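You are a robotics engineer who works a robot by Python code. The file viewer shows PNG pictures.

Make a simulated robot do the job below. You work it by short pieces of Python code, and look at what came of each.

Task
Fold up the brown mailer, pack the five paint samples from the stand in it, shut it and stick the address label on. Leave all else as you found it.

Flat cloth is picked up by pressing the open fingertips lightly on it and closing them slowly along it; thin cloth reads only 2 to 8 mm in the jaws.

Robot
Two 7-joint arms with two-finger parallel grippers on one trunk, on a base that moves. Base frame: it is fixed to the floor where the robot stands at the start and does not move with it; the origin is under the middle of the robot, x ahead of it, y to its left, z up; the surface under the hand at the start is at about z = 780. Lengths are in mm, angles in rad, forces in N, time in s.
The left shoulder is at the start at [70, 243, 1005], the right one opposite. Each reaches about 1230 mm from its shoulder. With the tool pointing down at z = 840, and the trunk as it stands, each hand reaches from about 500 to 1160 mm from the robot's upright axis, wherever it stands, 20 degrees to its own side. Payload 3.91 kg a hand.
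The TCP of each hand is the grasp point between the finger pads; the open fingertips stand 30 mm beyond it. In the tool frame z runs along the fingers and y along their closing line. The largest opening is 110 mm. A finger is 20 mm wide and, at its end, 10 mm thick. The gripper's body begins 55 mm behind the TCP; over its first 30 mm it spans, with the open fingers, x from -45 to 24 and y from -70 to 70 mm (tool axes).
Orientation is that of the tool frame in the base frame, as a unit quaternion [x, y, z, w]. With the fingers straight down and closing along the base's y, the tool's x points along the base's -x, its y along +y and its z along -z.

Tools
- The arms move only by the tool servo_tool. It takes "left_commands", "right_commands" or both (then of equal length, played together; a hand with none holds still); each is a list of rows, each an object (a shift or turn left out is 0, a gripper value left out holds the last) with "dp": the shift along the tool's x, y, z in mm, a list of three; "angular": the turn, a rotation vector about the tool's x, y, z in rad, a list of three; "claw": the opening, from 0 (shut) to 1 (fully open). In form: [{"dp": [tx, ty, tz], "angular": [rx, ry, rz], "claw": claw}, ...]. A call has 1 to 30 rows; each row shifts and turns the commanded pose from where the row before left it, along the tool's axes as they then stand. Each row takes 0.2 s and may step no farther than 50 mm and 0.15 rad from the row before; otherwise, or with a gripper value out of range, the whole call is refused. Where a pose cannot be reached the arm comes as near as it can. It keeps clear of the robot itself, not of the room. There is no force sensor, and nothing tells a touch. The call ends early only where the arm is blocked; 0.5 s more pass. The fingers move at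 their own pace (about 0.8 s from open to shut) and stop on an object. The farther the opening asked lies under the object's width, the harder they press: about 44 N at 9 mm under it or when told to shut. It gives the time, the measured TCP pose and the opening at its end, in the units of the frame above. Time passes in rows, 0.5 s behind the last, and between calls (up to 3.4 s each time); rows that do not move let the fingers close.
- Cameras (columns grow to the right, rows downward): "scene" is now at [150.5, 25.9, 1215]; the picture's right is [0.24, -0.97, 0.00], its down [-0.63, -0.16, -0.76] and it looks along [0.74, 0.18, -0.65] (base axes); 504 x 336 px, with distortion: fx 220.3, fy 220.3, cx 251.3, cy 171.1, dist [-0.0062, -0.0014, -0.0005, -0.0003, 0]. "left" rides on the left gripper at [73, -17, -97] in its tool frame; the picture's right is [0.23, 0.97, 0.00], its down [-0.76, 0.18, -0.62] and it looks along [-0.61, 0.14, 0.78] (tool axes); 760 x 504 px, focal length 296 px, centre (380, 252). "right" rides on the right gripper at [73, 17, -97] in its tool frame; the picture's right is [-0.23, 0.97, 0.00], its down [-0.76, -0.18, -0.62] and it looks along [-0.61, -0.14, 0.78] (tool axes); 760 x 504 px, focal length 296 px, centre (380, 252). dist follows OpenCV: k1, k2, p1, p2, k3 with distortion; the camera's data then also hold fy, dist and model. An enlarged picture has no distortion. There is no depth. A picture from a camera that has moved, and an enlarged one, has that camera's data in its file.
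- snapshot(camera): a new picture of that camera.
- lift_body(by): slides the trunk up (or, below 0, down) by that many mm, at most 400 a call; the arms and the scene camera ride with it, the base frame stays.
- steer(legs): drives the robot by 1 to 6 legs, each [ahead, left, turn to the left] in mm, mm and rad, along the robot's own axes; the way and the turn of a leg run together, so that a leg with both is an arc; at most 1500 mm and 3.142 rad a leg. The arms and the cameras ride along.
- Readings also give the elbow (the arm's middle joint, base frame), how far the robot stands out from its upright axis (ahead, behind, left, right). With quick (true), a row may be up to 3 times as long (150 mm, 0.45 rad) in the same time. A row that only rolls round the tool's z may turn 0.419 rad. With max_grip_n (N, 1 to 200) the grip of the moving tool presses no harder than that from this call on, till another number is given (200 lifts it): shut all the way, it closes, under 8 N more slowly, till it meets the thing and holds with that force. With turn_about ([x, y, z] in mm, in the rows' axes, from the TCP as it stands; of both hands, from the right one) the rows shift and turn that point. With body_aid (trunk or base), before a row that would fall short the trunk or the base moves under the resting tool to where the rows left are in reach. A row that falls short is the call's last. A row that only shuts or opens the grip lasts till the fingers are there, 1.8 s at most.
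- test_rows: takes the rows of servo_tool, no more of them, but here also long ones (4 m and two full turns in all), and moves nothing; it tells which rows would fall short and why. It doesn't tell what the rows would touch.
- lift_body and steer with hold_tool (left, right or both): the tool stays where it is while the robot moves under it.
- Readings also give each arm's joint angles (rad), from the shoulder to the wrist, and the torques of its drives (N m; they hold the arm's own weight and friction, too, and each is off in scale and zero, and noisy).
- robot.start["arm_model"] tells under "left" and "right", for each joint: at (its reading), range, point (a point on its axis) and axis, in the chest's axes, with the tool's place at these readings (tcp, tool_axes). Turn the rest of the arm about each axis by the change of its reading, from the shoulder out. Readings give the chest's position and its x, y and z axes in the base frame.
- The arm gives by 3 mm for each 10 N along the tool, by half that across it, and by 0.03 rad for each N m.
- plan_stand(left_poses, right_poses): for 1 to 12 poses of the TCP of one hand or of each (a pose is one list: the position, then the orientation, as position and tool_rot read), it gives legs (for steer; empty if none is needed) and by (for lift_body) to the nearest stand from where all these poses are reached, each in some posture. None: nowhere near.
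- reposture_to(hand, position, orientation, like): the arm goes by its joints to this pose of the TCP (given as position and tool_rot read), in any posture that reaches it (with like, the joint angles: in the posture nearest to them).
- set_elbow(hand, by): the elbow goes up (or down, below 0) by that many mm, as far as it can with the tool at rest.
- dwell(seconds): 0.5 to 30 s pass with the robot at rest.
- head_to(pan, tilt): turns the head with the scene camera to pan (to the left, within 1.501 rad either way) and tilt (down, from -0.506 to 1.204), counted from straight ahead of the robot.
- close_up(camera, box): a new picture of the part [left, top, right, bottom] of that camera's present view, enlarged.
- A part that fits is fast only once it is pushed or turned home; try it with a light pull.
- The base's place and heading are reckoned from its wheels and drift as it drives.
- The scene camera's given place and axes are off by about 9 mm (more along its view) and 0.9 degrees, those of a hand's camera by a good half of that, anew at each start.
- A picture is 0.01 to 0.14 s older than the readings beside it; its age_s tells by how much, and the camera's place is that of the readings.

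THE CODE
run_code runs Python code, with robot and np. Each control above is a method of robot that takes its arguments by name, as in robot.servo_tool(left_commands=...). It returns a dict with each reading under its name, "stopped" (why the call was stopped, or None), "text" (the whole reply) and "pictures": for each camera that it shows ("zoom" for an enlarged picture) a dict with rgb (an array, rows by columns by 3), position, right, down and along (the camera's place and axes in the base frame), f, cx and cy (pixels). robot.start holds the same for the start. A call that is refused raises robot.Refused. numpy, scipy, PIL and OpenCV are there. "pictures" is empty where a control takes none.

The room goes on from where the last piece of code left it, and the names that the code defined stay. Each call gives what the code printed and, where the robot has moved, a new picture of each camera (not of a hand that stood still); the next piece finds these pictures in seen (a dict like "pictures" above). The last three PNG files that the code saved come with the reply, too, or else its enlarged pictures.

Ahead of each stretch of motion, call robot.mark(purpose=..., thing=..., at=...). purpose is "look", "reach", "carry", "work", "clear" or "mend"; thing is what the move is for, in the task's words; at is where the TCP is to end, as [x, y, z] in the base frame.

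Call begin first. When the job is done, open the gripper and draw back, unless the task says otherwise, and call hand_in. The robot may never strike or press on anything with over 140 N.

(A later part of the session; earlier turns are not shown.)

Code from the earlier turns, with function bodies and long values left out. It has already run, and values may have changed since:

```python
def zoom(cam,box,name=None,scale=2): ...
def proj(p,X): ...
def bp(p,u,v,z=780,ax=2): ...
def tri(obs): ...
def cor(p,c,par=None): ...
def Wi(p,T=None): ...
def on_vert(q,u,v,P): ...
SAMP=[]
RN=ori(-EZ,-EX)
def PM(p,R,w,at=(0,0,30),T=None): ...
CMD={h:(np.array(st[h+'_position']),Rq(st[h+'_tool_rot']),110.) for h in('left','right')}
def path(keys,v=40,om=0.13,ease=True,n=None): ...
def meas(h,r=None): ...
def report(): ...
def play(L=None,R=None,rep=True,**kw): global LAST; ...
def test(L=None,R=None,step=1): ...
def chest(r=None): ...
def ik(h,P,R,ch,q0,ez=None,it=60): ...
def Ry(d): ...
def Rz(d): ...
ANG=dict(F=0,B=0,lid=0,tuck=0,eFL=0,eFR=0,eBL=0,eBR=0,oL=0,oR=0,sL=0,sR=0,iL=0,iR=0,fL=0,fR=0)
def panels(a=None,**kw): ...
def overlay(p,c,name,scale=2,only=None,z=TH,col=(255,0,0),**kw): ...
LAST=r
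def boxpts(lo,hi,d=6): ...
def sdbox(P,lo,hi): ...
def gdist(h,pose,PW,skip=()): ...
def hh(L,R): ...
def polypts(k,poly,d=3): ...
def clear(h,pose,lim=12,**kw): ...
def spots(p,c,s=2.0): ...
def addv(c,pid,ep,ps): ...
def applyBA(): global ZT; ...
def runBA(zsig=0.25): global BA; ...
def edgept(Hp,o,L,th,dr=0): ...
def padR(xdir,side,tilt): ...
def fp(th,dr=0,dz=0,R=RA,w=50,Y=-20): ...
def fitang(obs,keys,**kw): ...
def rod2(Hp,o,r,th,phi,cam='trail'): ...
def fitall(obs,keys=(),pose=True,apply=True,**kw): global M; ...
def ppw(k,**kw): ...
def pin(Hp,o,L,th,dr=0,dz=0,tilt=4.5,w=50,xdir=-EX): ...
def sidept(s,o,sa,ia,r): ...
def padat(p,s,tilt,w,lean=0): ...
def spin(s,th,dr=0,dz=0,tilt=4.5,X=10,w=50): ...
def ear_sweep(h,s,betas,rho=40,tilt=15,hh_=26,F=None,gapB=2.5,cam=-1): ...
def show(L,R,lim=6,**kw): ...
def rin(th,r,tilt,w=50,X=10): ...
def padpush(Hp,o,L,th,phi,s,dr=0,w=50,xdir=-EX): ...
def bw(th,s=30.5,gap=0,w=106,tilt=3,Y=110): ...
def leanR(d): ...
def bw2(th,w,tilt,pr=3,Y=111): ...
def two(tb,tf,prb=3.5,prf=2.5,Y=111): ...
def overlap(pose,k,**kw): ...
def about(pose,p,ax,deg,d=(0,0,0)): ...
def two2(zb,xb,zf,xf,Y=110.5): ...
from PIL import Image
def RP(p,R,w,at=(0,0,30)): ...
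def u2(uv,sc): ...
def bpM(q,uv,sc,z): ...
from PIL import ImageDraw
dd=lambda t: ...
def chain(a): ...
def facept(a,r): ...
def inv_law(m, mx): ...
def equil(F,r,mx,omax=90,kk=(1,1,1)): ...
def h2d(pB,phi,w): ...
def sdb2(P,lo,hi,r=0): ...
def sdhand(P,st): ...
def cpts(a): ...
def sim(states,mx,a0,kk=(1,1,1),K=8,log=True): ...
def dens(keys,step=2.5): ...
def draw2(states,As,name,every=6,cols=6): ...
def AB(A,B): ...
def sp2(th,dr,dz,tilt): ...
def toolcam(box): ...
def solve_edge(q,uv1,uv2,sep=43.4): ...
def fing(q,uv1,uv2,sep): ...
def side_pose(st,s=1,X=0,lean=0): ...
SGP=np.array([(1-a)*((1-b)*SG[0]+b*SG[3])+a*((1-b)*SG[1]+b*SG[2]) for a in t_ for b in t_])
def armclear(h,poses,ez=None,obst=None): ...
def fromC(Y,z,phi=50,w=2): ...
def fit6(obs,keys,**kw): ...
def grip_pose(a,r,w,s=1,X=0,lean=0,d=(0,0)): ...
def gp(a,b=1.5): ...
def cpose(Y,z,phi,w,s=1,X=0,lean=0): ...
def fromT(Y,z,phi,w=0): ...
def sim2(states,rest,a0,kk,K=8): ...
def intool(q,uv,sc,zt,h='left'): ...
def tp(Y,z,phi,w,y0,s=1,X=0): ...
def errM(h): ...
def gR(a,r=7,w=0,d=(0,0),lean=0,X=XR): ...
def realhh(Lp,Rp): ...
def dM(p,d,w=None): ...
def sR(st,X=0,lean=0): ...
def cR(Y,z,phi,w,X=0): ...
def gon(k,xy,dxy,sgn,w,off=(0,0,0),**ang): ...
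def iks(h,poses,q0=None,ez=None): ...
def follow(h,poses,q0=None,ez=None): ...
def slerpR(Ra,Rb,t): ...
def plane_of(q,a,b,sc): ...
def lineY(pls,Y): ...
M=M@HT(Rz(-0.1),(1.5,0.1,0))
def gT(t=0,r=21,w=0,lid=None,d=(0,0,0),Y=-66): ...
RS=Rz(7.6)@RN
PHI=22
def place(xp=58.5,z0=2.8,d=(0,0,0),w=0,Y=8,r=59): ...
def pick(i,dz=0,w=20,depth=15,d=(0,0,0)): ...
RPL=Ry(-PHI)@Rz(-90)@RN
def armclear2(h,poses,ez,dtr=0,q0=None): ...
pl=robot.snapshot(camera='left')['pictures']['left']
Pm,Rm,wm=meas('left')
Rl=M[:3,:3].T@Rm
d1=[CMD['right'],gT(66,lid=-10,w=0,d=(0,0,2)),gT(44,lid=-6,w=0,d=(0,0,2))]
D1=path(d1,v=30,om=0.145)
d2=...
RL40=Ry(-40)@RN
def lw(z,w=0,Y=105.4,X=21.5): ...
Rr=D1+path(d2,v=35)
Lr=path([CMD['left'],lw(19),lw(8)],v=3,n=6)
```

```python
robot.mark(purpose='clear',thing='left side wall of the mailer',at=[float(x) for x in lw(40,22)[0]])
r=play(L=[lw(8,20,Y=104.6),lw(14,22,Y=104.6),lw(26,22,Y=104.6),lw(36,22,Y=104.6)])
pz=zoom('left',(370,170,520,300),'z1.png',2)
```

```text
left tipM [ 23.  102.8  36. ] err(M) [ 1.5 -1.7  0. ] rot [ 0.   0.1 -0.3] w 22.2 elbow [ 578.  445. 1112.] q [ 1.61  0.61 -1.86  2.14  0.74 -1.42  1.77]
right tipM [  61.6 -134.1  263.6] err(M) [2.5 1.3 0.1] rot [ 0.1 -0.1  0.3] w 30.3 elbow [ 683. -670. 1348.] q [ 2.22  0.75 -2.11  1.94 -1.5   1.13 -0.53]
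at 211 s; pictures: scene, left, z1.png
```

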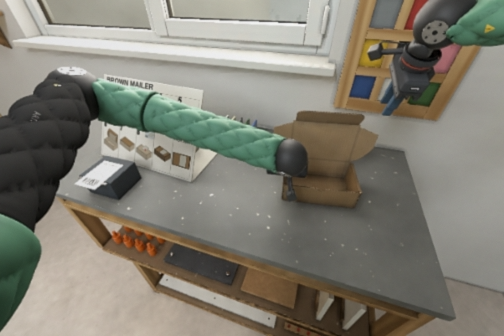

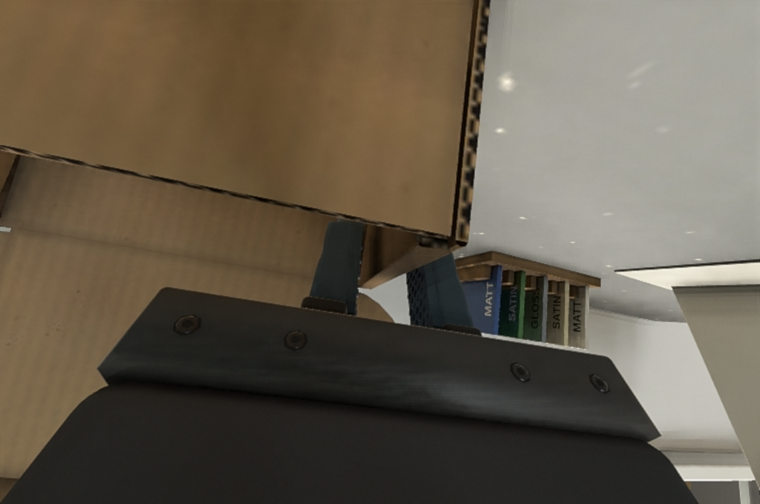

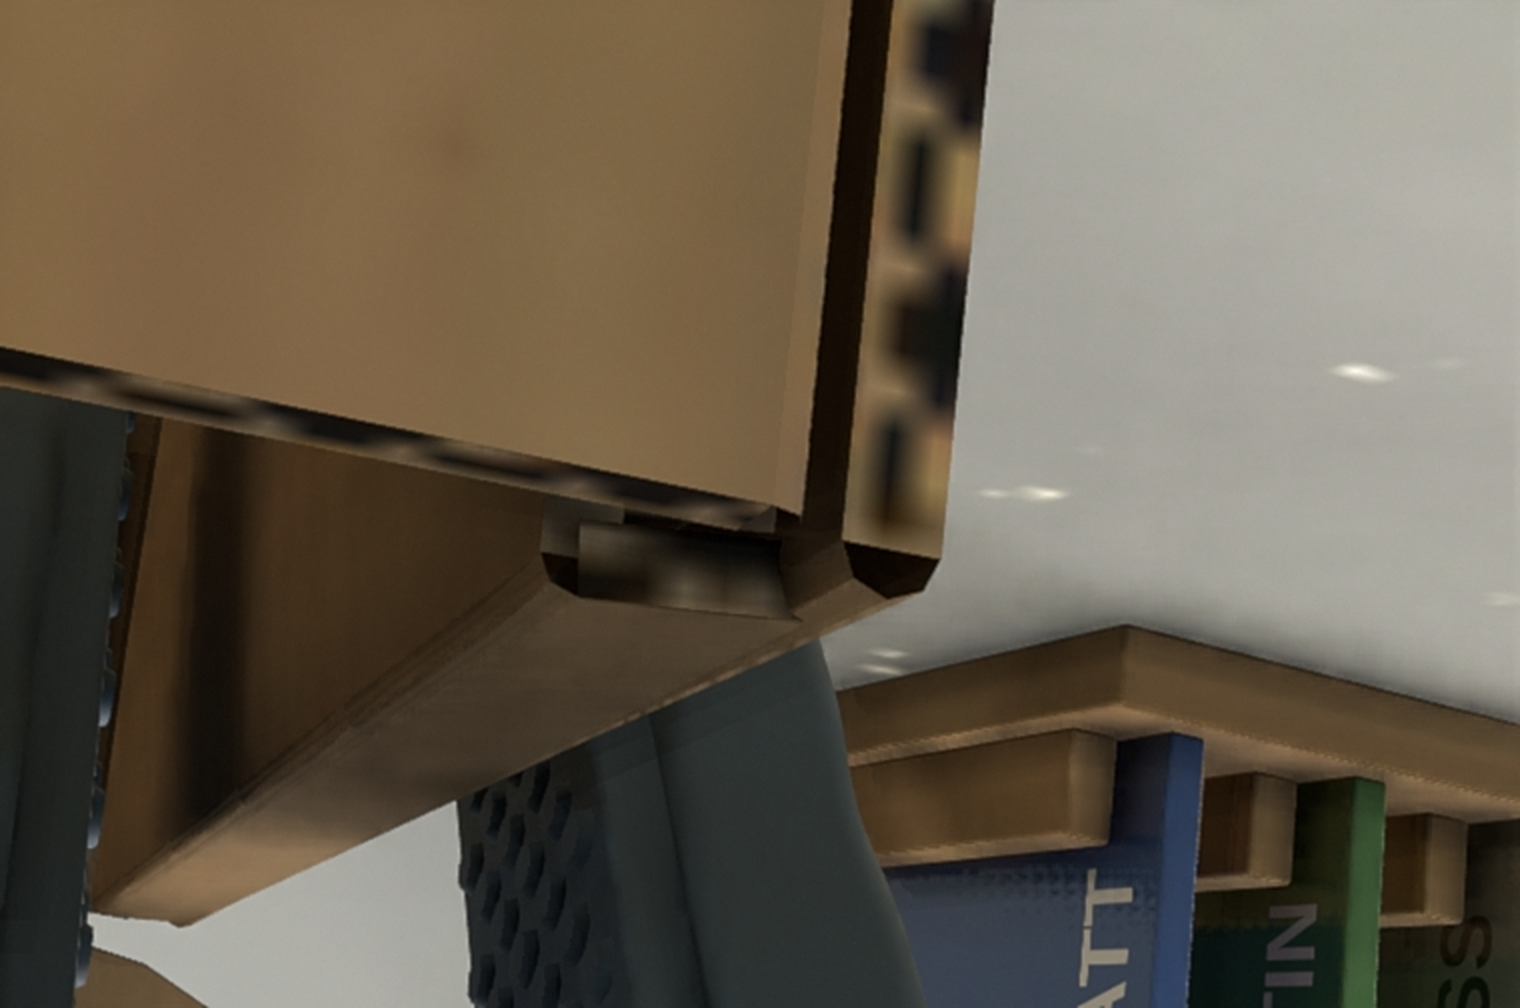

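```python
robot.mark(purpose='reach',thing='paint samples',at=[float(x) for x in CMD['left'][0]+np.array([0,0,200])])
c_before={h:meas(h)[0]-CMD[h][0] for h in('left','right')}; ch0=np.array(LAST['chest position'])
r=robot.lift_body(by=200); LAST=r; print(r['text'])
dz=np.array(r['chest position'])-ch0; print(dz)
for h in('left','right'): CMD[h]=(CMD[h][0]+np.array([0,0,200.]),CMD[h][1],CMD[h][2])
report()
ps={c:robot.snapshot(camera=c)['pictures'][c] for c in('scene','left','right')}
pz=zoom('scene',(190,140,370,260),'z1.png',3)
```

```text
t: 214.3
left_position: [852.2, 19.8, 1038.7]
left_tool_rot: [-0.132, 0.931, 0.048, 0.338]
left_width: 22.2
left_joint angles: [1.616, 0.614, -1.864, 2.145, 0.74, -1.421, 1.772]
left_joint torques: [64.11, 1.53, 9.66, 2.52, -0.87, -0.08, 0.16]
left_elbow: [576.2, 447.0, 1313.6]
right_position: [966.0, -197.3, 1270.4]
right_tool_rot: [0.586, 0.787, 0.156, 0.115]
right_width: 30.3
right_joint angles: [2.236, 0.747, -2.122, 1.944, -1.499, 1.127, -0.529]
right_joint torques: [26.61, -12.78, 14.12, 0.41, -1.09, 0.11, -0.73]
right_elbow: [679.4, -666.6, 1546.8]
trunk travel left (down, up): [-751.0, 189.0]
robot x, y, heading: [161.1, -171.6, 0.199]
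stands out: [821.0, 270.0, 611.0, 682.0]
chest position: [173.3, -172.6, 1303.8]
chest axes: [[0.9802, 0.1977, -0.01], [-0.1977, 0.9803, 0.0008], [0.01, 0.0012, 0.9999]]
head pan, tilt: [0.246, 0.7]
[  2.9  -0.8 197.6]
left tipM [ 22.5 104.5 235.7] err(M) [ 1.1  0.  -0.3] rot [ 0.   0.1 -0.3] w 22.2 elbow [ 576.  447. 1314.] q [ 1.62  0.61 -1.86  2.14  0.74 -1.42  1.77]
right tipM [  62.5 -135.7  462.7] err(M) [ 3.3 -0.3 -0.8] rot [ 0.1 -0.1  0.3] w 30.3 elbow [ 679. -667. 1547.] q [ 2.24  0.75 -2.12  1.94 -1.5   1.13 -0.53]
at 214 s; pictures: scene, right, left, z1.png
```

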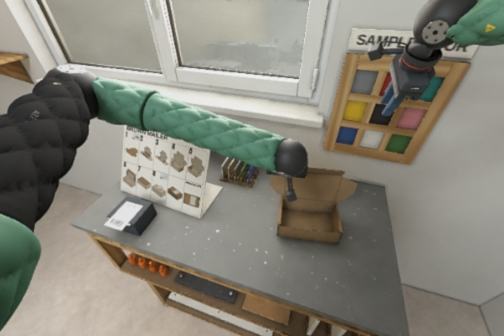

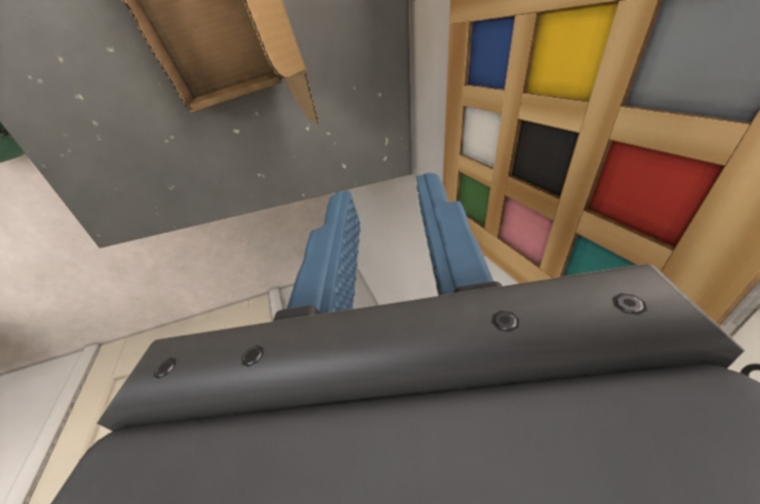

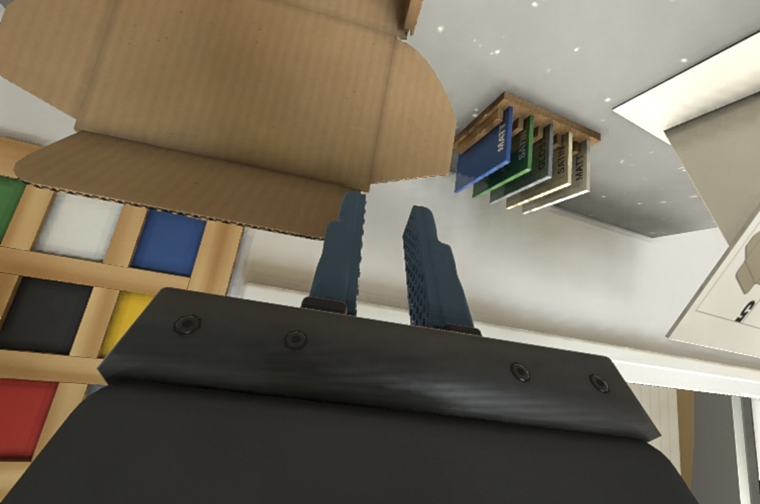

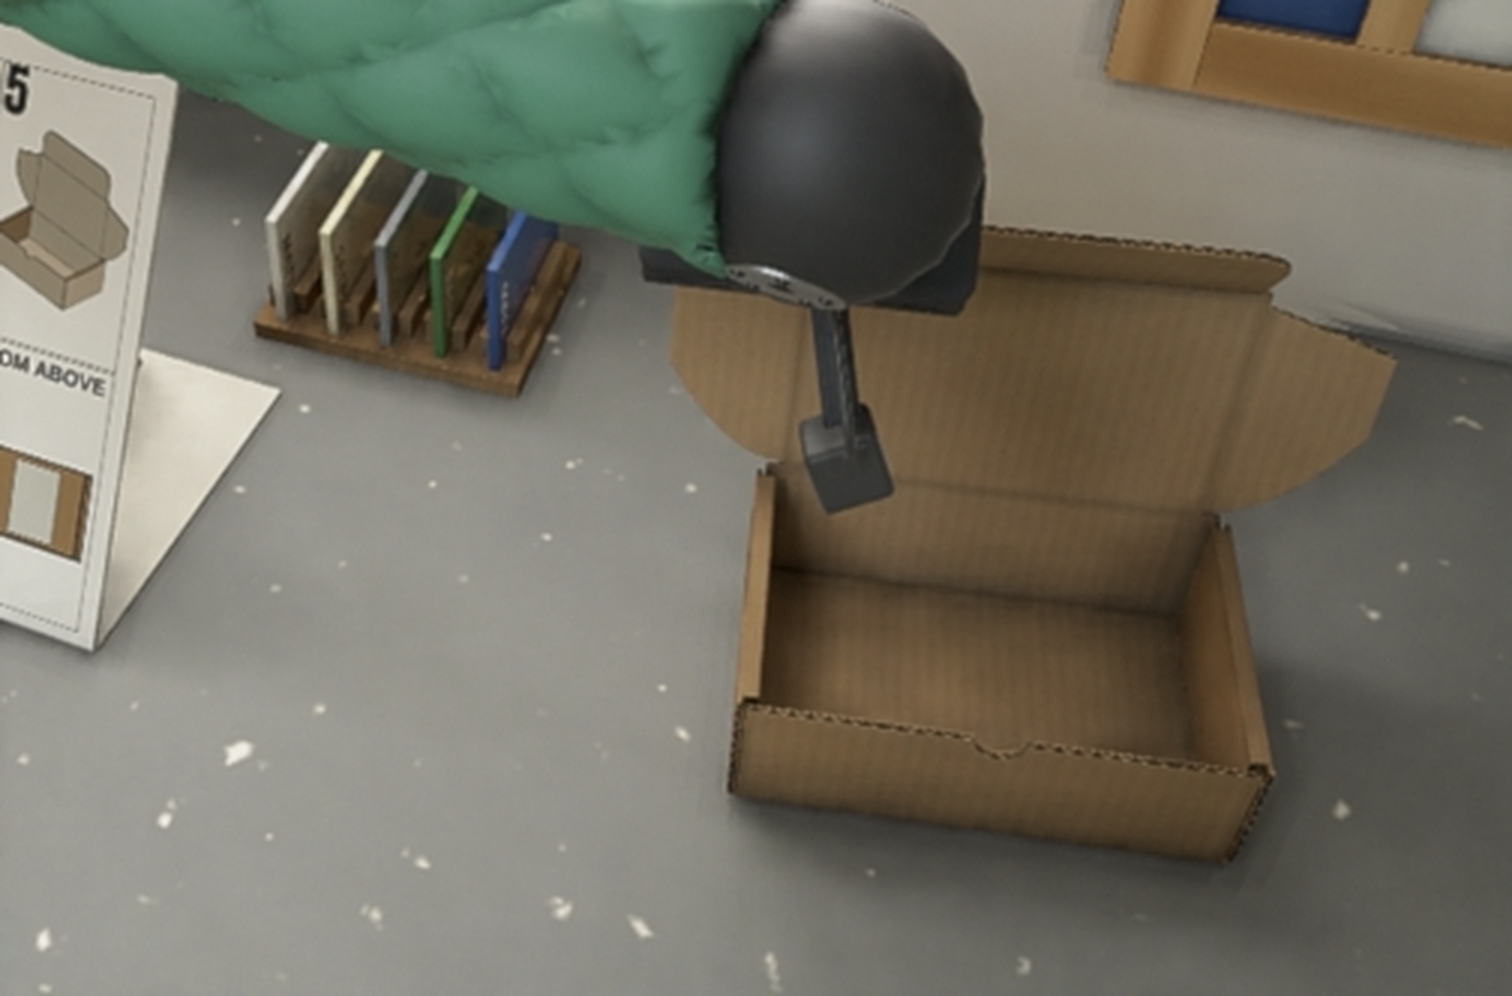

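```python
pzs=pz
pl2=zoom('left',(440,85,620,225),'z1.png',2)
overlay(pzs,'scene','o2.png',scale=3,tuck=40,lid=-6)
overlay(ps['left'],'left','o1.png',scale=2,tuck=40,lid=-6)
q=cor(pl2,'left')
for s in SAMP: print(((proj(q,np.array(s))+0.5)*2-0.5).round(0).tolist())
```

```text
[[1178.0, 369.0], [1176.0, 733.0], [708.0, 907.0]]
[[1050.0, 313.0], [1042.0, 684.0], [593.0, 872.0]]
[[916.0, 253.0], [901.0, 634.0], [477.0, 833.0]]
[[770.0, 193.0], [751.0, 580.0], [352.0, 795.0]]
[[619.0, 130.0], [594.0, 522.0], [219.0, 757.0]]
at 214 s; pictures: z1.png, o2.png, o1.png
```

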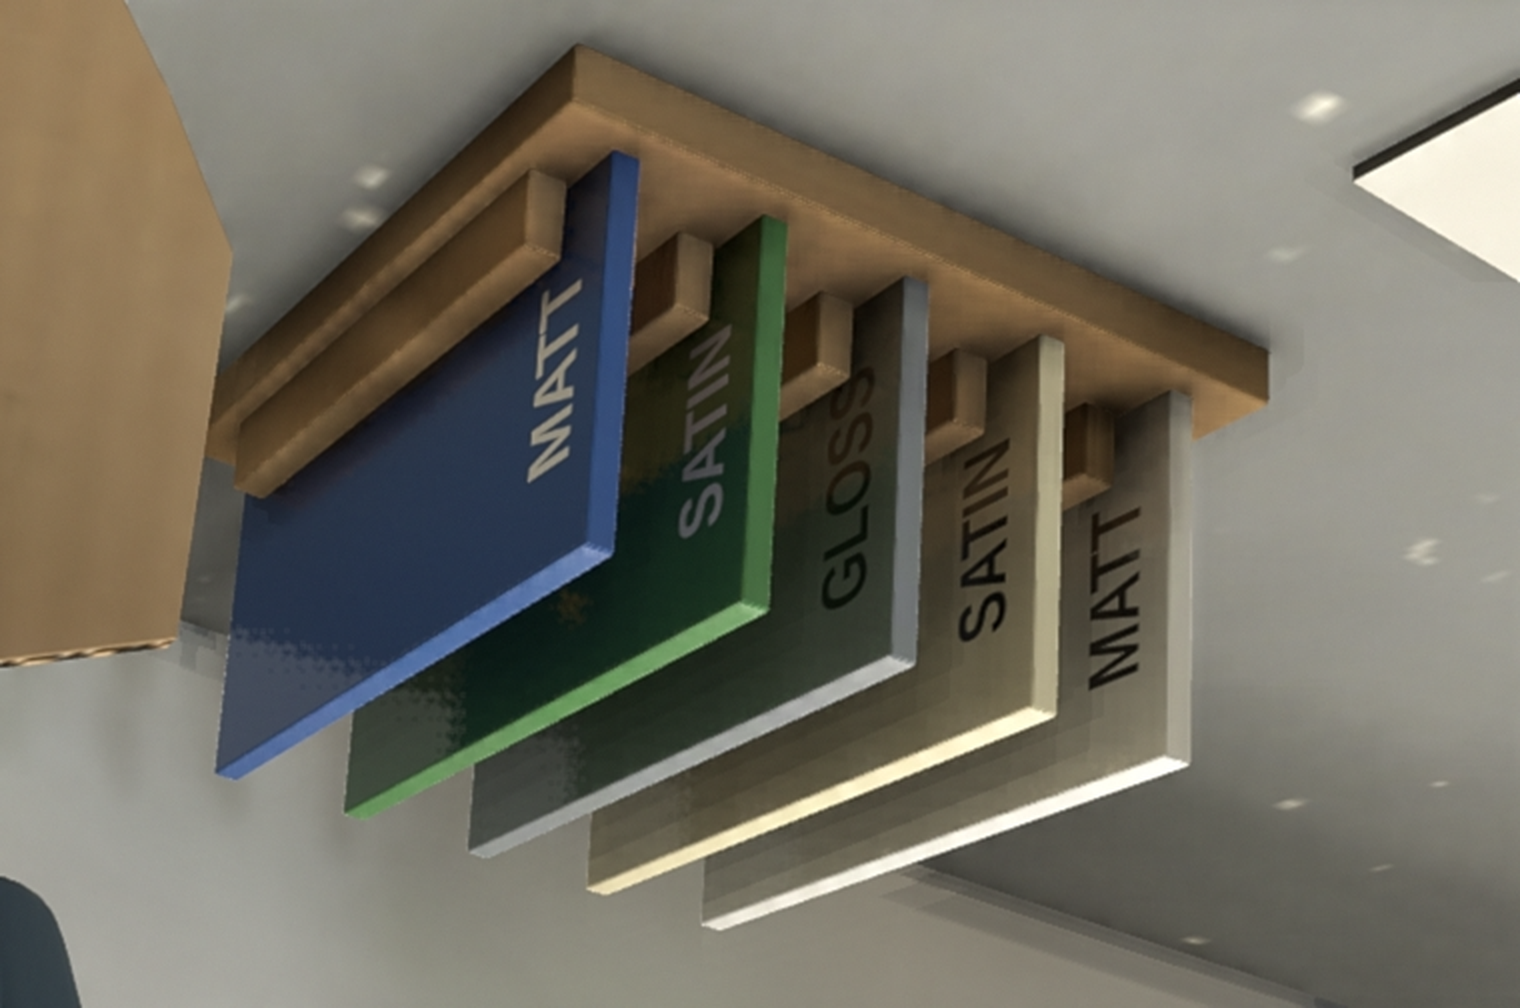

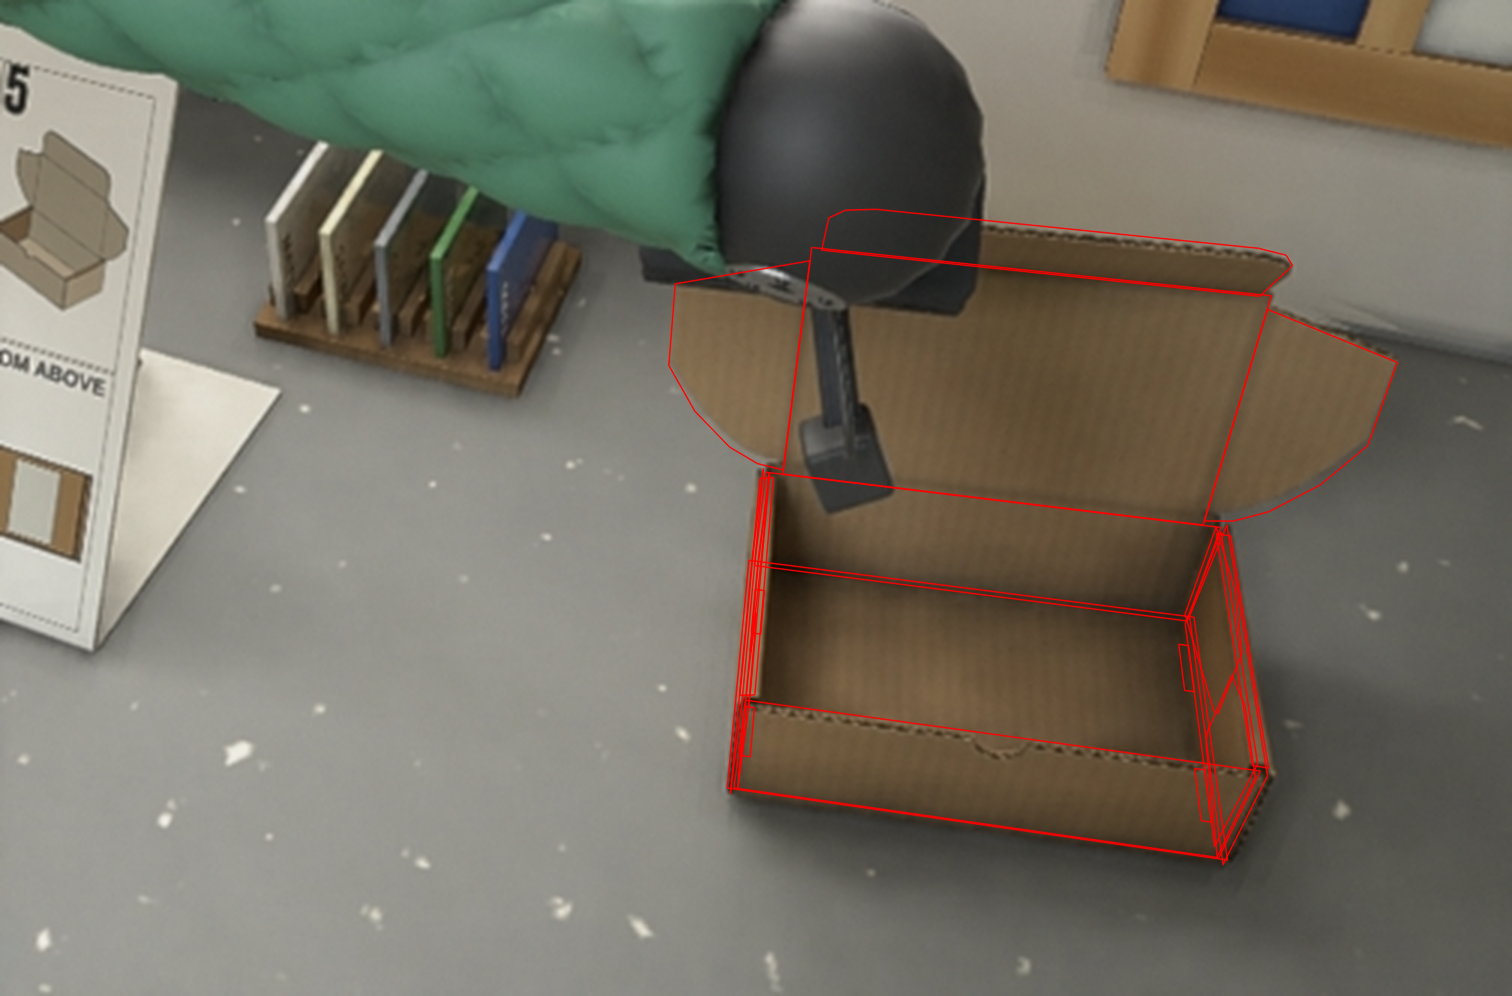

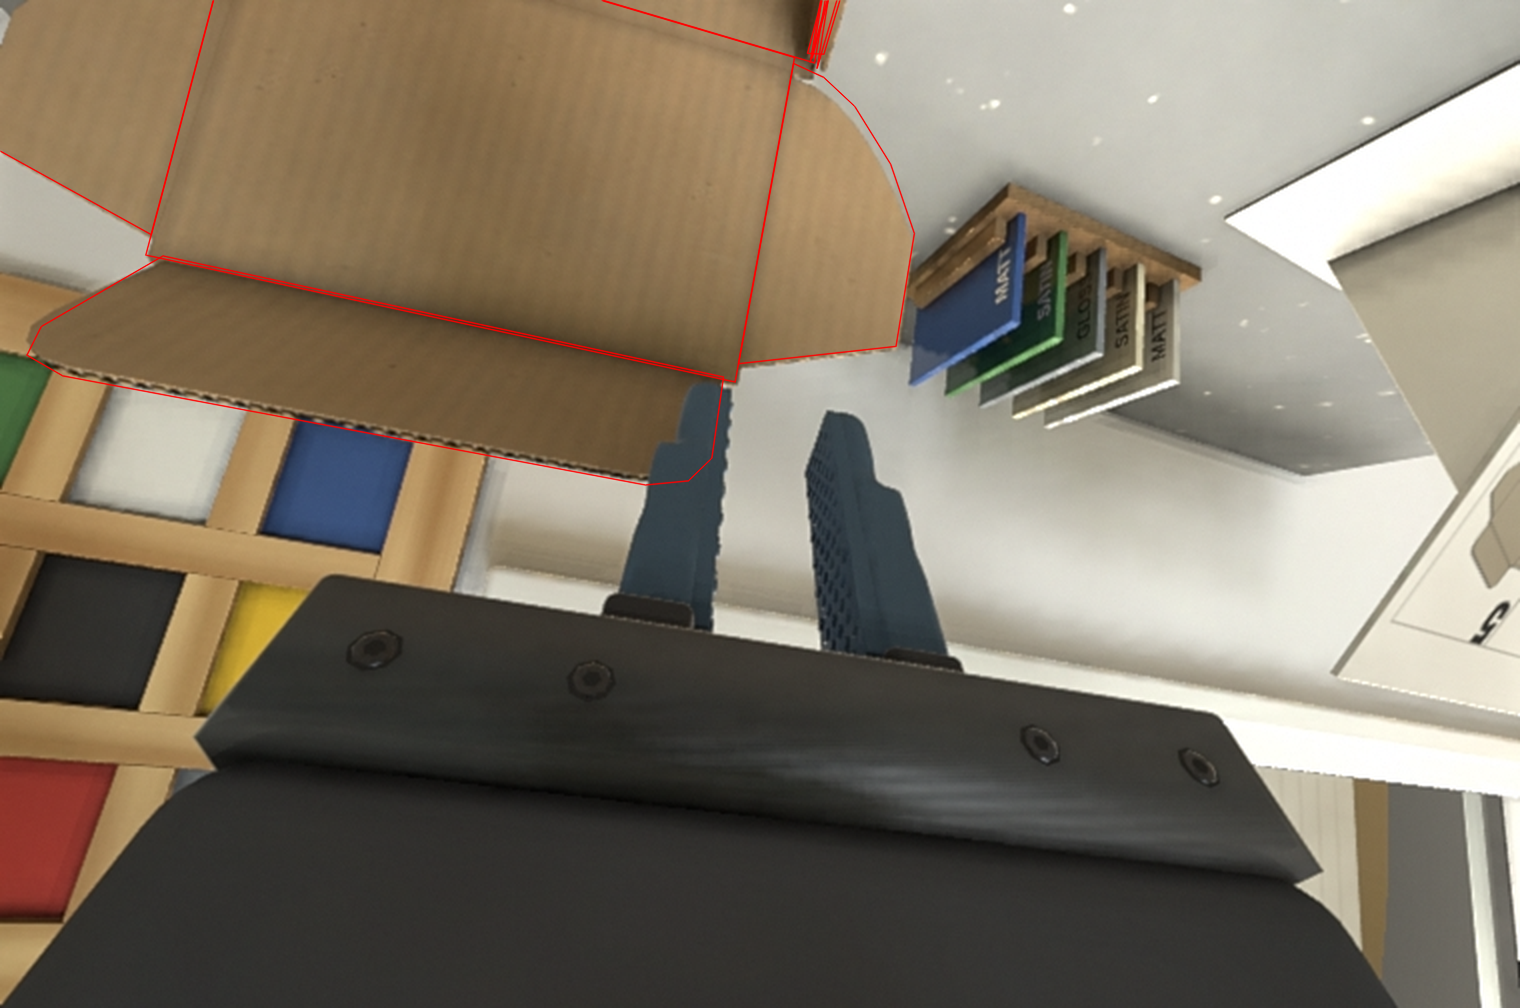

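```python
ANG.update(tuck=43,lid=-6,sL=86,iL=94)
q=cor(pl2,'left'); s_=cor(pzs,'scene'); ql=cor(pl,'left')
c0_=bp(q,*u2((576,44),2),780); c1_=bp(q,*u2((1268,350),2),780); print('stand',c0_.round(1),c1_.round(1),np.degrees(np.arctan2(*(c1_-c0_)[:2][::-1]))-90)
zt=on_vert(q,*u2((574,100),2),c0_)[2]; zt2=on_vert(q,*u2((1268,402),2),c1_)[2]; print('base top',zt,zt2)
FT=[(1178,760),(1044,711),(903,660),(755,606),(599,548)]; FB=[(1179,395),(1051,339),(916,280),(774,219),(625,155)]; BT=[(713,926),(597,890),(480,853),(355,815),(227,776)]
SFT=[(272,219),(327,232),(381,244),(437,255),(494,268)]
NS=[]
for i in range(5):
    b=bp(q,*u2(FB[i],2),(zt+zt2)/2); t=on_vert(q,*u2(FT[i],2),b); e=bp(q,*u2(BT[i],2),t[2])
    X,res=tri([(q,*u2(FT[i],2)),(s_,*u2(SFT[i],3))])
    print(b.round(1),t.round(1),e.round(1),'H',round(t[2]-b[2],1),'L',round(np.linalg.norm(e-t),1),'yaw',round(np.degrees(np.arctan2(*(e-t)[:2][::-1])),1),'tri',X.round(1),np.round(res,1),'low view',proj(ql,t).round(1))
    NS.append((b,t,e))
im=Image.fromarray(pl['rgb']).crop((460,240,620,360)).resize((1280,960),Image.LANCZOS); D=ImageDraw.Draw(im)
for b,t,e in NS:
    for P in(b,t):
        u,v=(proj(ql,P)+0.5-np.array([460,240]))*8; D.ellipse((u-4,v-4,u+4,v+4),outline='red')
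im.save('z1.png')
```

```text
stand [967.3 199.6 780. ] [946.1 357.8 780. ] 7.654332564993794
base top 790.9793589190485 791.045299680809
[954.3 344.5 791. ] [954.1 344.6 865.6] [1062.7  359.4  865.6] H 74.6 L 109.6 yaw 7.7 tri [950.7 338.  869.4] [0.5 0.5] low view [586.7 344.6]
[958.3 312.5 791. ] [958.2 312.5 865.6] [1066.8  326.8  865.6] H 74.6 L 109.5 yaw 7.5 tri [953.8 305.1 870.1] [0.3 0.3] low view [566.  342.2]
[962.4 280.3 791. ] [962.3 280.3 865.8] [1070.3  294.6  865.8] H 74.8 L 108.9 yaw 7.5 tri [958.3 274.4 869.7] [0.2 0.2] low view [544.  339.7]
[966.6 248.3 791. ] [966.5 248.4 865.8] [1074.7  262.5  865.8] H 74.8 L 109.2 yaw 7.4 tri [962.8 243.2 869.8] [0.6 0.6] low view [520.7 337. ]
[970.9 216.3 791. ] [970.7 216.4 865.6] [1079.5  231.2  865.6] H 74.6 L 109.7 yaw 7.7 tri [966.5 211.3 869.9] [0.5 0.5] low view [496.  333.8]
at 214 s; pictures: z1.png
```

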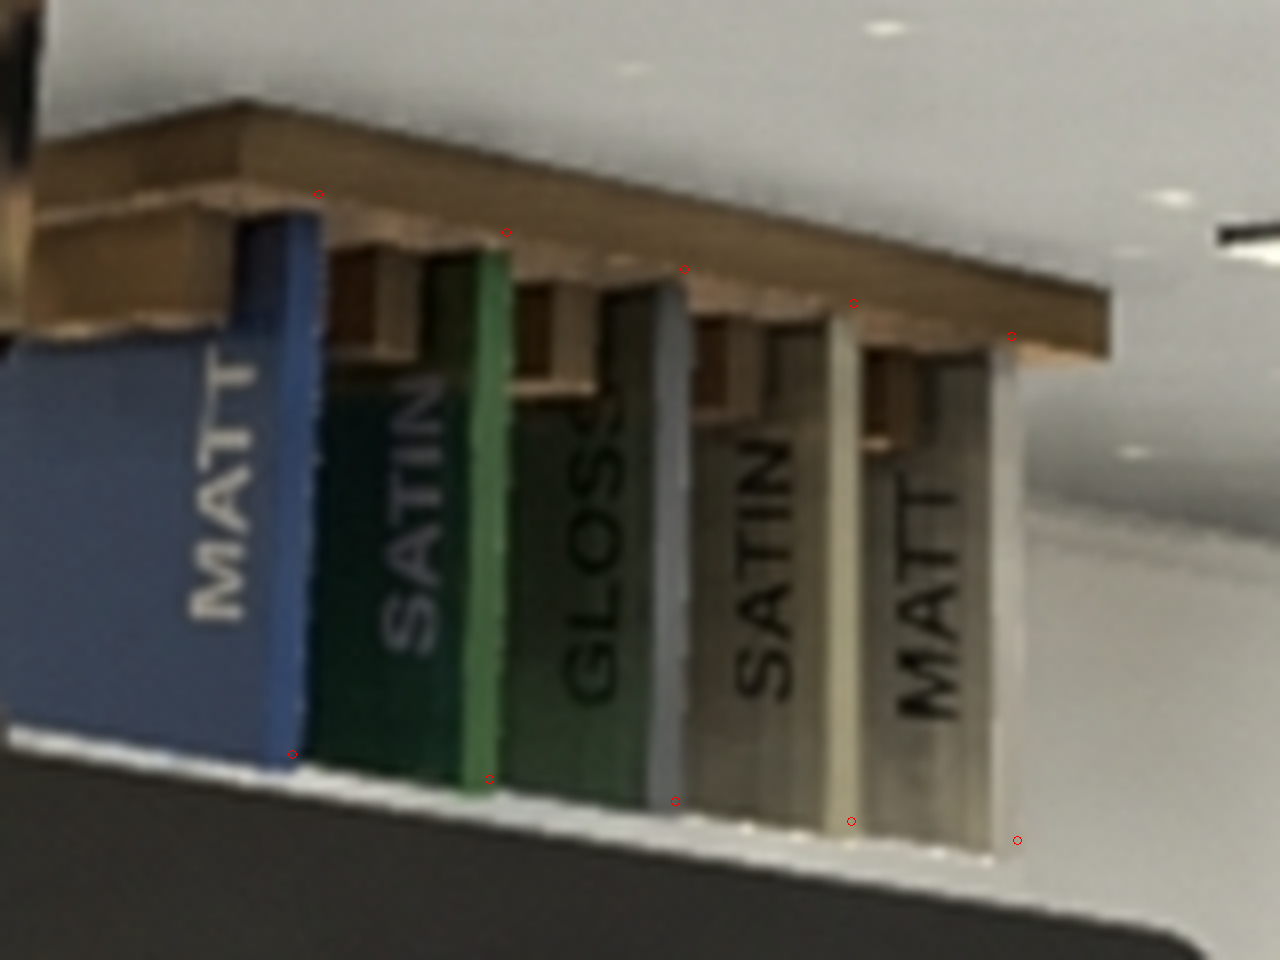

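```python
SC=[(t+e)/2+np.array([-2,-2.7,1.9]) for b,t,e in NS]
Ra=M[:3,:3].T@CMD['left'][1]; Rb=M[:3,:3].T@RS
pre=pick(4,dz=40,w=22); print(Wi(pre[0]+30*pre[1][:,2]))
k1=PM((45,165,228),slerpR(Ra,Rb,0.25),22); k2=PM((150,235,190),slerpR(Ra,Rb,0.72),22); k3=pick(4,dz=70,w=22,d=(-6,0,0))
E1=path([CMD['left'],k1,k2,k3,pre],v=45,om=0.14)
show(E1,None,lim=25)
for o in armclear2('left',E1,None): print(o)
test(E1,None)
```

```text
[224.10384853 249.41335949 112.47786391]
l [ 29. 129. 234.] w22 {}   hh (181.4, 'wr')
l [ 44. 163. 228.] w22 {}   hh (184.4, 'wr')
l [ 66. 191. 221.] w22 {}   hh (197.0, 'wr')
l [ 99. 212. 210.] w22 {}   hh (220.6, 'wr')
l [134. 229. 197.] w22 {}   hh (249.9, 'wr')
l [168. 241. 182.] w22 {}   hh (275.0, 'wr')
l [204. 249. 161.] w22 {}   hh (302.0, 'wr')
l [221. 250. 132.] w22 {}   hh (327.3, 'wr')
l [224. 249. 112.] w22 {}   hh (339.2, 'wr')
(252, 235.1, 0.0, [565.0, 464.0, 1317.0], [1.62, 0.67, -1.86, 2.13, 0.81, -1.36, 1.69])
(235, 193.5, 0.0, [540.0, 486.0, 1323.0], [1.64, 0.73, -1.87, 2.08, 0.94, -1.29, 1.55])
(208, 155.6, 0.0, [527.0, 498.0, 1326.0], [1.65, 0.76, -1.87, 2.01, 1.07, -1.23, 1.41])
(175, 122.8, 0.0, [526.0, 498.0, 1325.0], [1.65, 0.76, -1.87, 1.9, 1.21, -1.2, 1.24])
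(144, 98.0, 0.0, [536.0, 490.0, 1321.0], [1.63, 0.74, -1.87, 1.76, 1.34, -1.19, 1.08])
(121, 88.9, 0.0, [552.0, 477.0, 1312.0], [1.61, 0.7, -1.86, 1.62, 1.46, -1.21, 0.92])
(103, 101.7, 0.0, [575.0, 454.0, 1298.0], [1.58, 0.64, -1.86, 1.45, 1.56, -1.25, 0.76])
(82, 111.6, 0.0, [593.0, 434.0, 1279.0], [1.54, 0.59, -1.85, 1.33, 1.62, -1.27, 0.67])
(67, 108.1, 0.0, [596.0, 430.0, 1269.0], [1.52, 0.58, -1.86, 1.31, 1.61, -1.25, 0.67])
n 9 step 1 every row is in reach
at 214 s; pictures: scene
```

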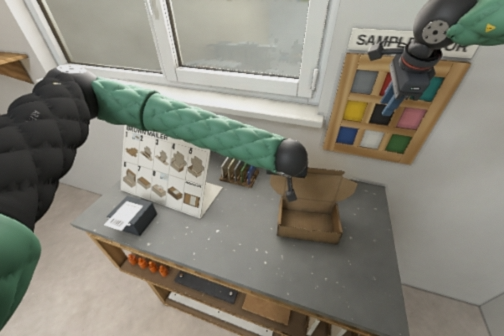

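```python
za=zoom('scene',(295,95,345,140),'z1.png',1); zb=zoom('left',(215,235,315,320),'z2.png',1)
```

```text
at 214 s; pictures: z1.png, z2.png
```

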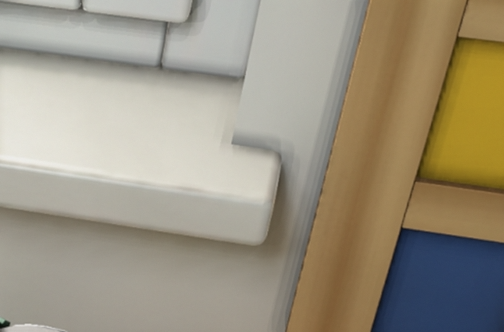

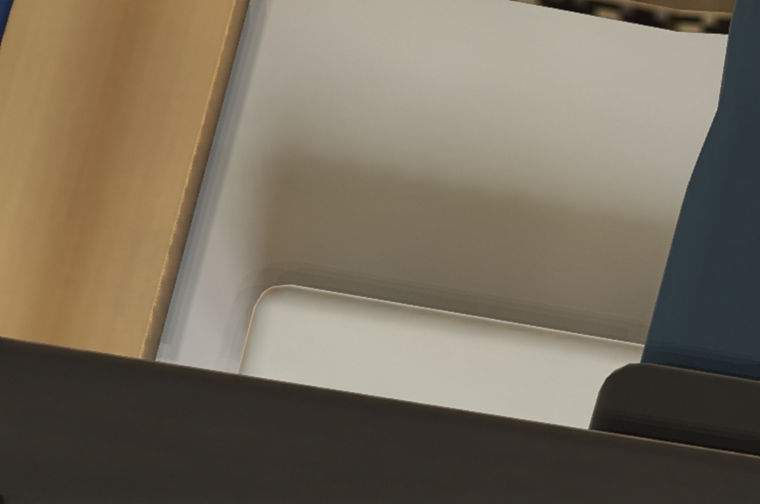

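```python
X,res=tri([(cor(za,'scene'),264,246),(cor(zb,'left'),262,285)]); print(X,res)
ux=Rz(7.6)@np.array([1,0,0]); print('sill front beyond sample centre',(X-SC[4])@ux)
```

```text
[1149.74906302  -26.03914421 1050.62219795] [np.float64(1.3479686286048749), np.float64(1.3479686286049728)]
sill front beyond sample centre 92.85034788079021
at 214 s; pictures: none, as the robot has not moved
```

```python
robot.mark(purpose='reach',thing='blue paint sample',at=[float(x) for x in pick(4)[0]])
r=play(L=E1,max_grip_n=25)
pl3=zoom('left',(200,0,680,330),'z1.png',2)
```

```text
left tipM [224.5 249.4 110.9] err(M) [ 0.5 -0.1 -1.6] rot [ 0.2  0.2 -0.1] w 22.2 elbow [ 583.  434. 1268.] q [ 1.51  0.59 -1.83  1.33  1.58 -1.26  0.68]
right tipM [  60.8 -132.9  466.5] err(M) [1.7 2.5 3. ] rot [ 0.1 -0.1  0.3] w 30.3 elbow [ 679. -666. 1552.] q [ 2.24  0.75 -2.13  1.95 -1.5   1.12 -0.52]
at 217 s; pictures: scene, left, z1.png
```

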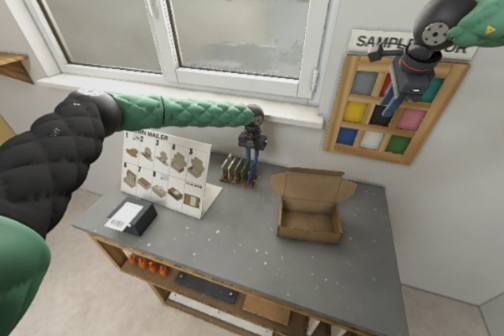

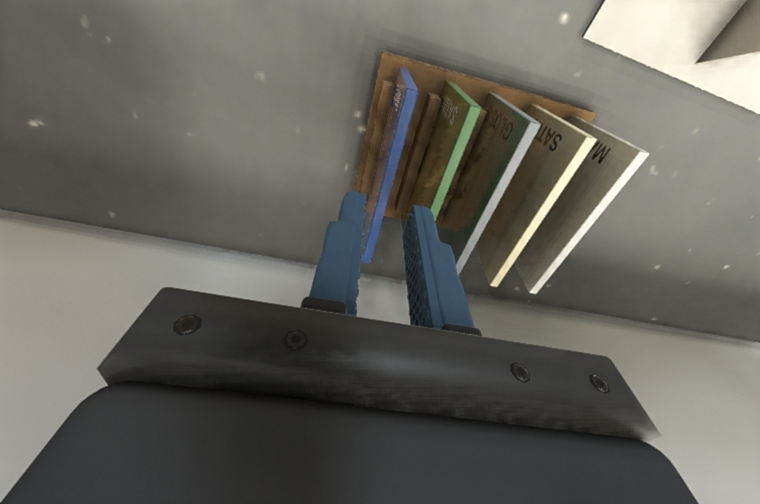

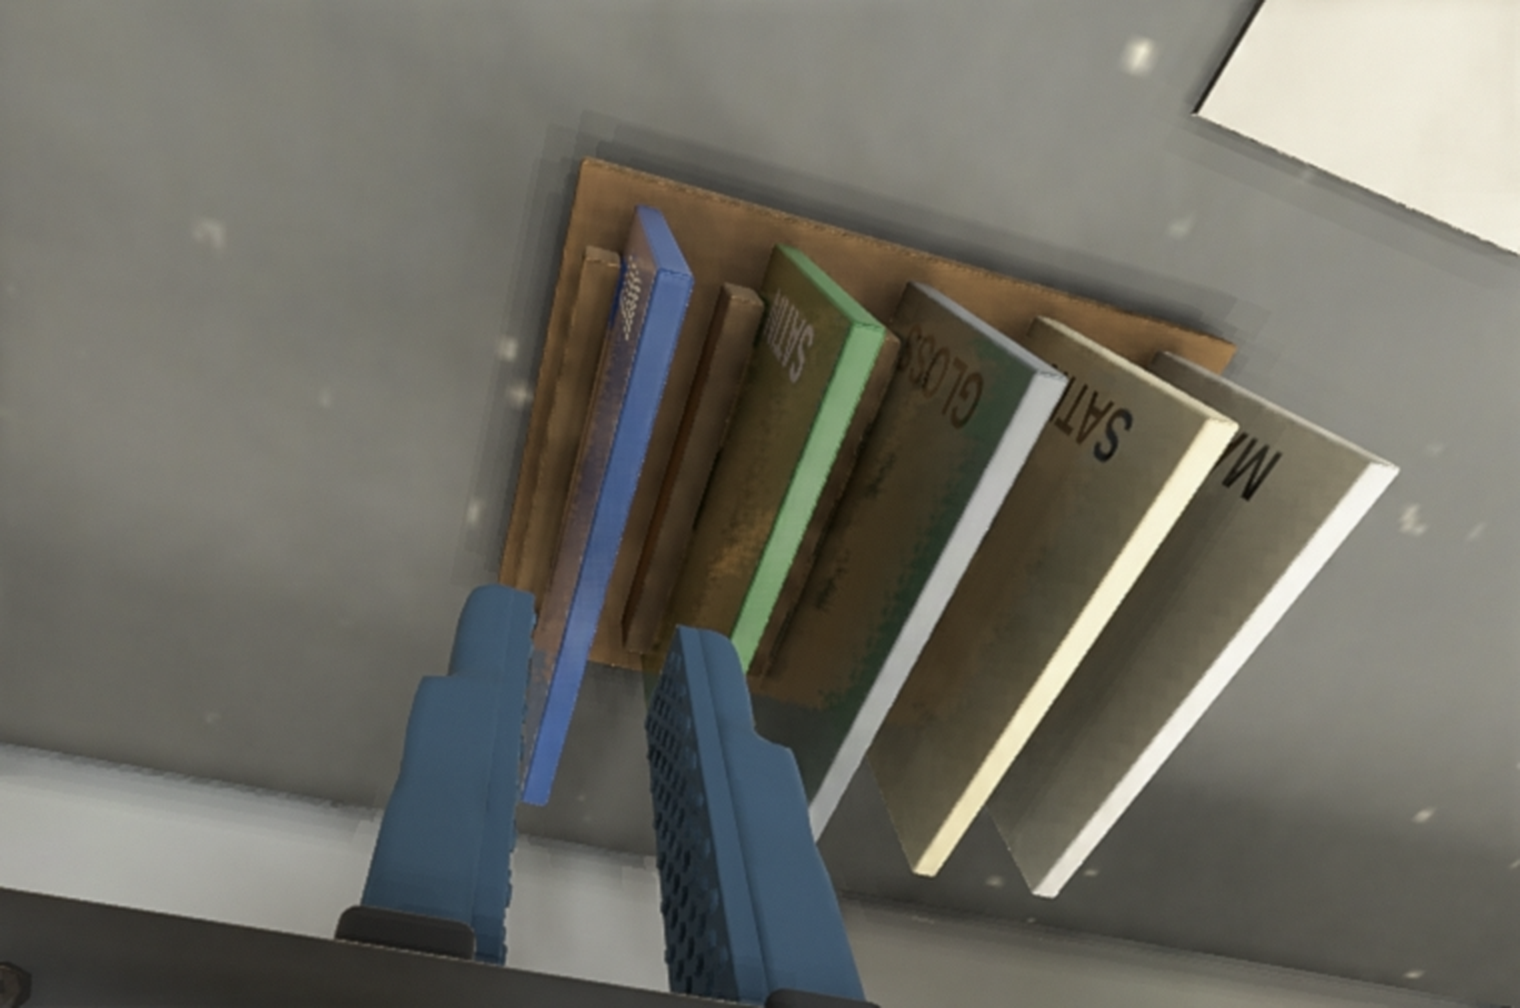

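```python
q3=cor(pl3,'left'); q=cor(pl2,'left')
FT3=[(1383,464),(1221,421),(1051,375),(868,324),(676,273)]; BT3=[(1044,894),(925,874),None,None,(536,803)]; FB3=[(1166,353),(1045,318),(917,284),(787,246),(649,207)]
NT=[]
for i in range(5):
    X,res=tri([(q,*u2(FT[i],2)),(q3,*u2(FT3[i],2))]); s=f'{i} FT {X.round(1)} {np.round(res,1)}'
    Xb,res=tri([(q,*u2(FB[i],2)),(q3,*u2(FB3[i],2))]); s+=f' FB {Xb.round(1)} {np.round(res,1)}'
    if BT3[i]: X2,res=tri([(q,*u2(BT[i],2)),(q3,*u2(BT3[i],2))]); s+=f' BT {X2.round(1)} {np.round(res,1)} L {np.linalg.norm(X2-X):.1f}'
    print(s); NT.append(X)
# with the close view only: scale from verticality
for zt_ in (864,866,868):
    t=[bp(q3,*u2(FT3[i],2),zt_) for i in range(5)]; print(zt_,np.round(t[4],1),np.round(t[0],1),'pitch',np.linalg.norm(t[0]-t[4])/4,'L',np.linalg.norm(bp(q3,*u2(BT3[4],2),zt_)-t[4]),'H',[round(zt_-on_vert(q3,*u2(FB3[i],2),t[i])[2],1) for i in (0,1,2)], 'back',bp(q3,*u2(BT3[4],2),zt_).round(1))
print(meas('left')[0],np.round(SC,1))
```

```text
0 FT [951.6 339.1 867.9] [0.7 0.7] FB [951.8 339.3 794.4] [0.5 0.5] BT [1058.3  353.4  868.4] [0.4 0.4] L 107.7
1 FT [955.8 307.8 867.9] [0.6 0.6] FB [955.8 307.8 794.4] [0.4 0.4] BT [1063.5  323.   867.7] [0.1 0.1] L 108.7
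2 FT [960.  276.4 868. ] [0.4 0.4] FB [960.3 276.6 793.9] [0.5 0.5]
3 FT [964.  244.8 868.1] [0.4 0.4] FB [964.4 245.3 793.8] [0.1 0.1]
4 FT [968.5 213.8 867.6] [0.1 0.1] FB [968.6 213.9 793.7] [0. 0.] BT [1076.2  228.8  867.4] [0.1 0.1] L 108.8
864 [969.1 214.2 864. ] [952.  342.1 864. ] pitch 32.246153186168314 L 110.9293598792515 H [np.float64(74.7), np.float64(74.8), np.float64(75.5)] back [1078.9  229.6  864. ]
866 [968.8 213.9 866. ] [951.9 340.2 866. ] pitch 31.836247380059397 L 109.51925094563924 H [np.float64(73.8), np.float64(73.9), np.float64(74.5)] back [1077.3  229.1  866. ]
868 [968.6 213.7 868. ] [951.9 338.2 868. ] pitch 31.4263415739505 L 108.10914201202685 H [np.float64(72.8), np.float64(72.9), np.float64(73.6)] back [1075.6  228.7  868. ]
[1023.6  221.1  920.9] [[1006.4  349.3  867.5]
 [1010.5  316.9  867.5]
 [1014.3  284.8  867.7]
 [1018.6  252.7  867.7]
 [1023.1  221.1  867.5]]
at 217 s; pictures: none, as the robot has not moved
```

```python
fr=lambda i:np.array([951.8,339.5,867.])+(np.array([968.7,213.8,867.])-np.array([951.8,339.5,867.]))*i/4
SC=[fr(i)+Rz(7.7)@np.array([54.7,0,0]) for i in range(5)]
OL=np.array([0.4,0,-1.3])
def pick(i,dz=0,w=20,depth=15,d=(0,0,0)):
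    p=SC[i]+Rz(7.6)@np.array(d,float)+np.array([0,0,dz-depth])-OL
    return (p-RS[:,2]*30,RS,float(w))
SPT=boxpts((-55,-2.8,15),(55,2.8,89),5)
def sampclear(pose,left=()):
    P=SPT@pose[1].T+pose[0]; PMm=Wi(P); out={}
    from scipy.spatial import cKDTree as K
    kt=K(PMm)
    for k,(T,poly) in panels().items():
        d=kt.query(polypts(k,poly)@T[:3,:3].T+T[:3,3])[0].min()
        if d<18: out[k]=round(float(d),1)
    for j in left:
        Q=(P-SC[j])@Rz(7.6); d=sdbox(Q,(-55,-2.8,-74),(55,2.8,0)).min()
        if d<25: out[f's{j}']=round(float(d),1)
    Q=(P-SC[2])@Rz(7.6); d=sdbox(Q,(-62,-82,-90),(62,82,-60)).min()
    if d<15: out['stand']=round(float(d),1)
    return out
RbS=M[:3,:3].T@RS
def mid(p,t,w=0,tl=None):
    "yaw share t, lean share tl"
    tl=t if tl is None else tl
    return PM(p,Ry(-PHI*tl)@Rz(-8.8+(-90+8.8)*t)@RN,w)
def place(xp=58.5,z0=2.8,d=(0,0,0),w=0,Y=8,r=59,back=0):
    u=-RPL[:,2]; n=np.array([np.cos(np.radians(PHI)),0,np.sin(np.radians(PHI))])
    return PM(np.array([xp,Y,z0])+u*(r+back)+n*2.8+np.array(d),RPL,w)
def carry(i,xp,z0,up=8):
    p0=Wi(SC[i]); 
    ks=[pick(i,0,0),pick(i,32,0,d=(-1,-1,0)),mid((p0[0]-25,p0[1]-0.3*(p0[1]-215),152),0.08,tl=0),mid((110,232+0.15*(p0[1]-250),160),0.36,tl=0.2),mid((25,180,158),0.62,tl=0.55),mid((0,85,150),0.87,tl=0.85),mid((6,20,134),1),place(xp,z0,back=up,d=(-2,0,0))]
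    return path(ks,v=44,om=0.14)
F1=carry(4,58.5,2.8)
for p in F1: print(Wi(p[0]+30*p[1][:,2]).round(0),sampclear(p,(0,1,2,3)),clear('left',p,lim=18),gdist('left',p,SGP))
```

```text
[223. 249.  99.] {'stand': 12.9} {} (105.6, 'wr')
[209. 243. 143.] {} {} (114.3, 'wr')
[185. 237. 155.] {} {} (107.5, 'fl')
[155. 236. 158.] {} {} (95.1, 'body')
[122. 234. 160.] {} {} (89.2, 'body')
[ 91. 227. 160.] {} {} (98.4, 'body')
[ 56. 212. 159.] {'fL': 12.8} {} (124.2, 'body')
[ 29. 189. 158.] {'fL': 0.7} {} (156.1, 'rail')
[ 20. 159. 157.] {'fL': 12.8} {} (191.0, 'rail')
[ 10. 125. 154.] {} {} (222.5, 'cam')
[  1.  89. 150.] {} {} (248.4, 'cam')
[ -1.  42. 143.] {'sL': 15.2, 'iL': 16.1} {} (283.0, 'cam')
[ 10.  18. 127.] {} {} (295.3, 'cam')
[26. 11. 89.] {'B': 15.3} {} (293.5, 'cam')
[34.  8. 66.] {'base': 7.4, 'B': 6.9} {} (293.2, 'cam')
at 217 s; pictures: none, as the robot has not moved
```

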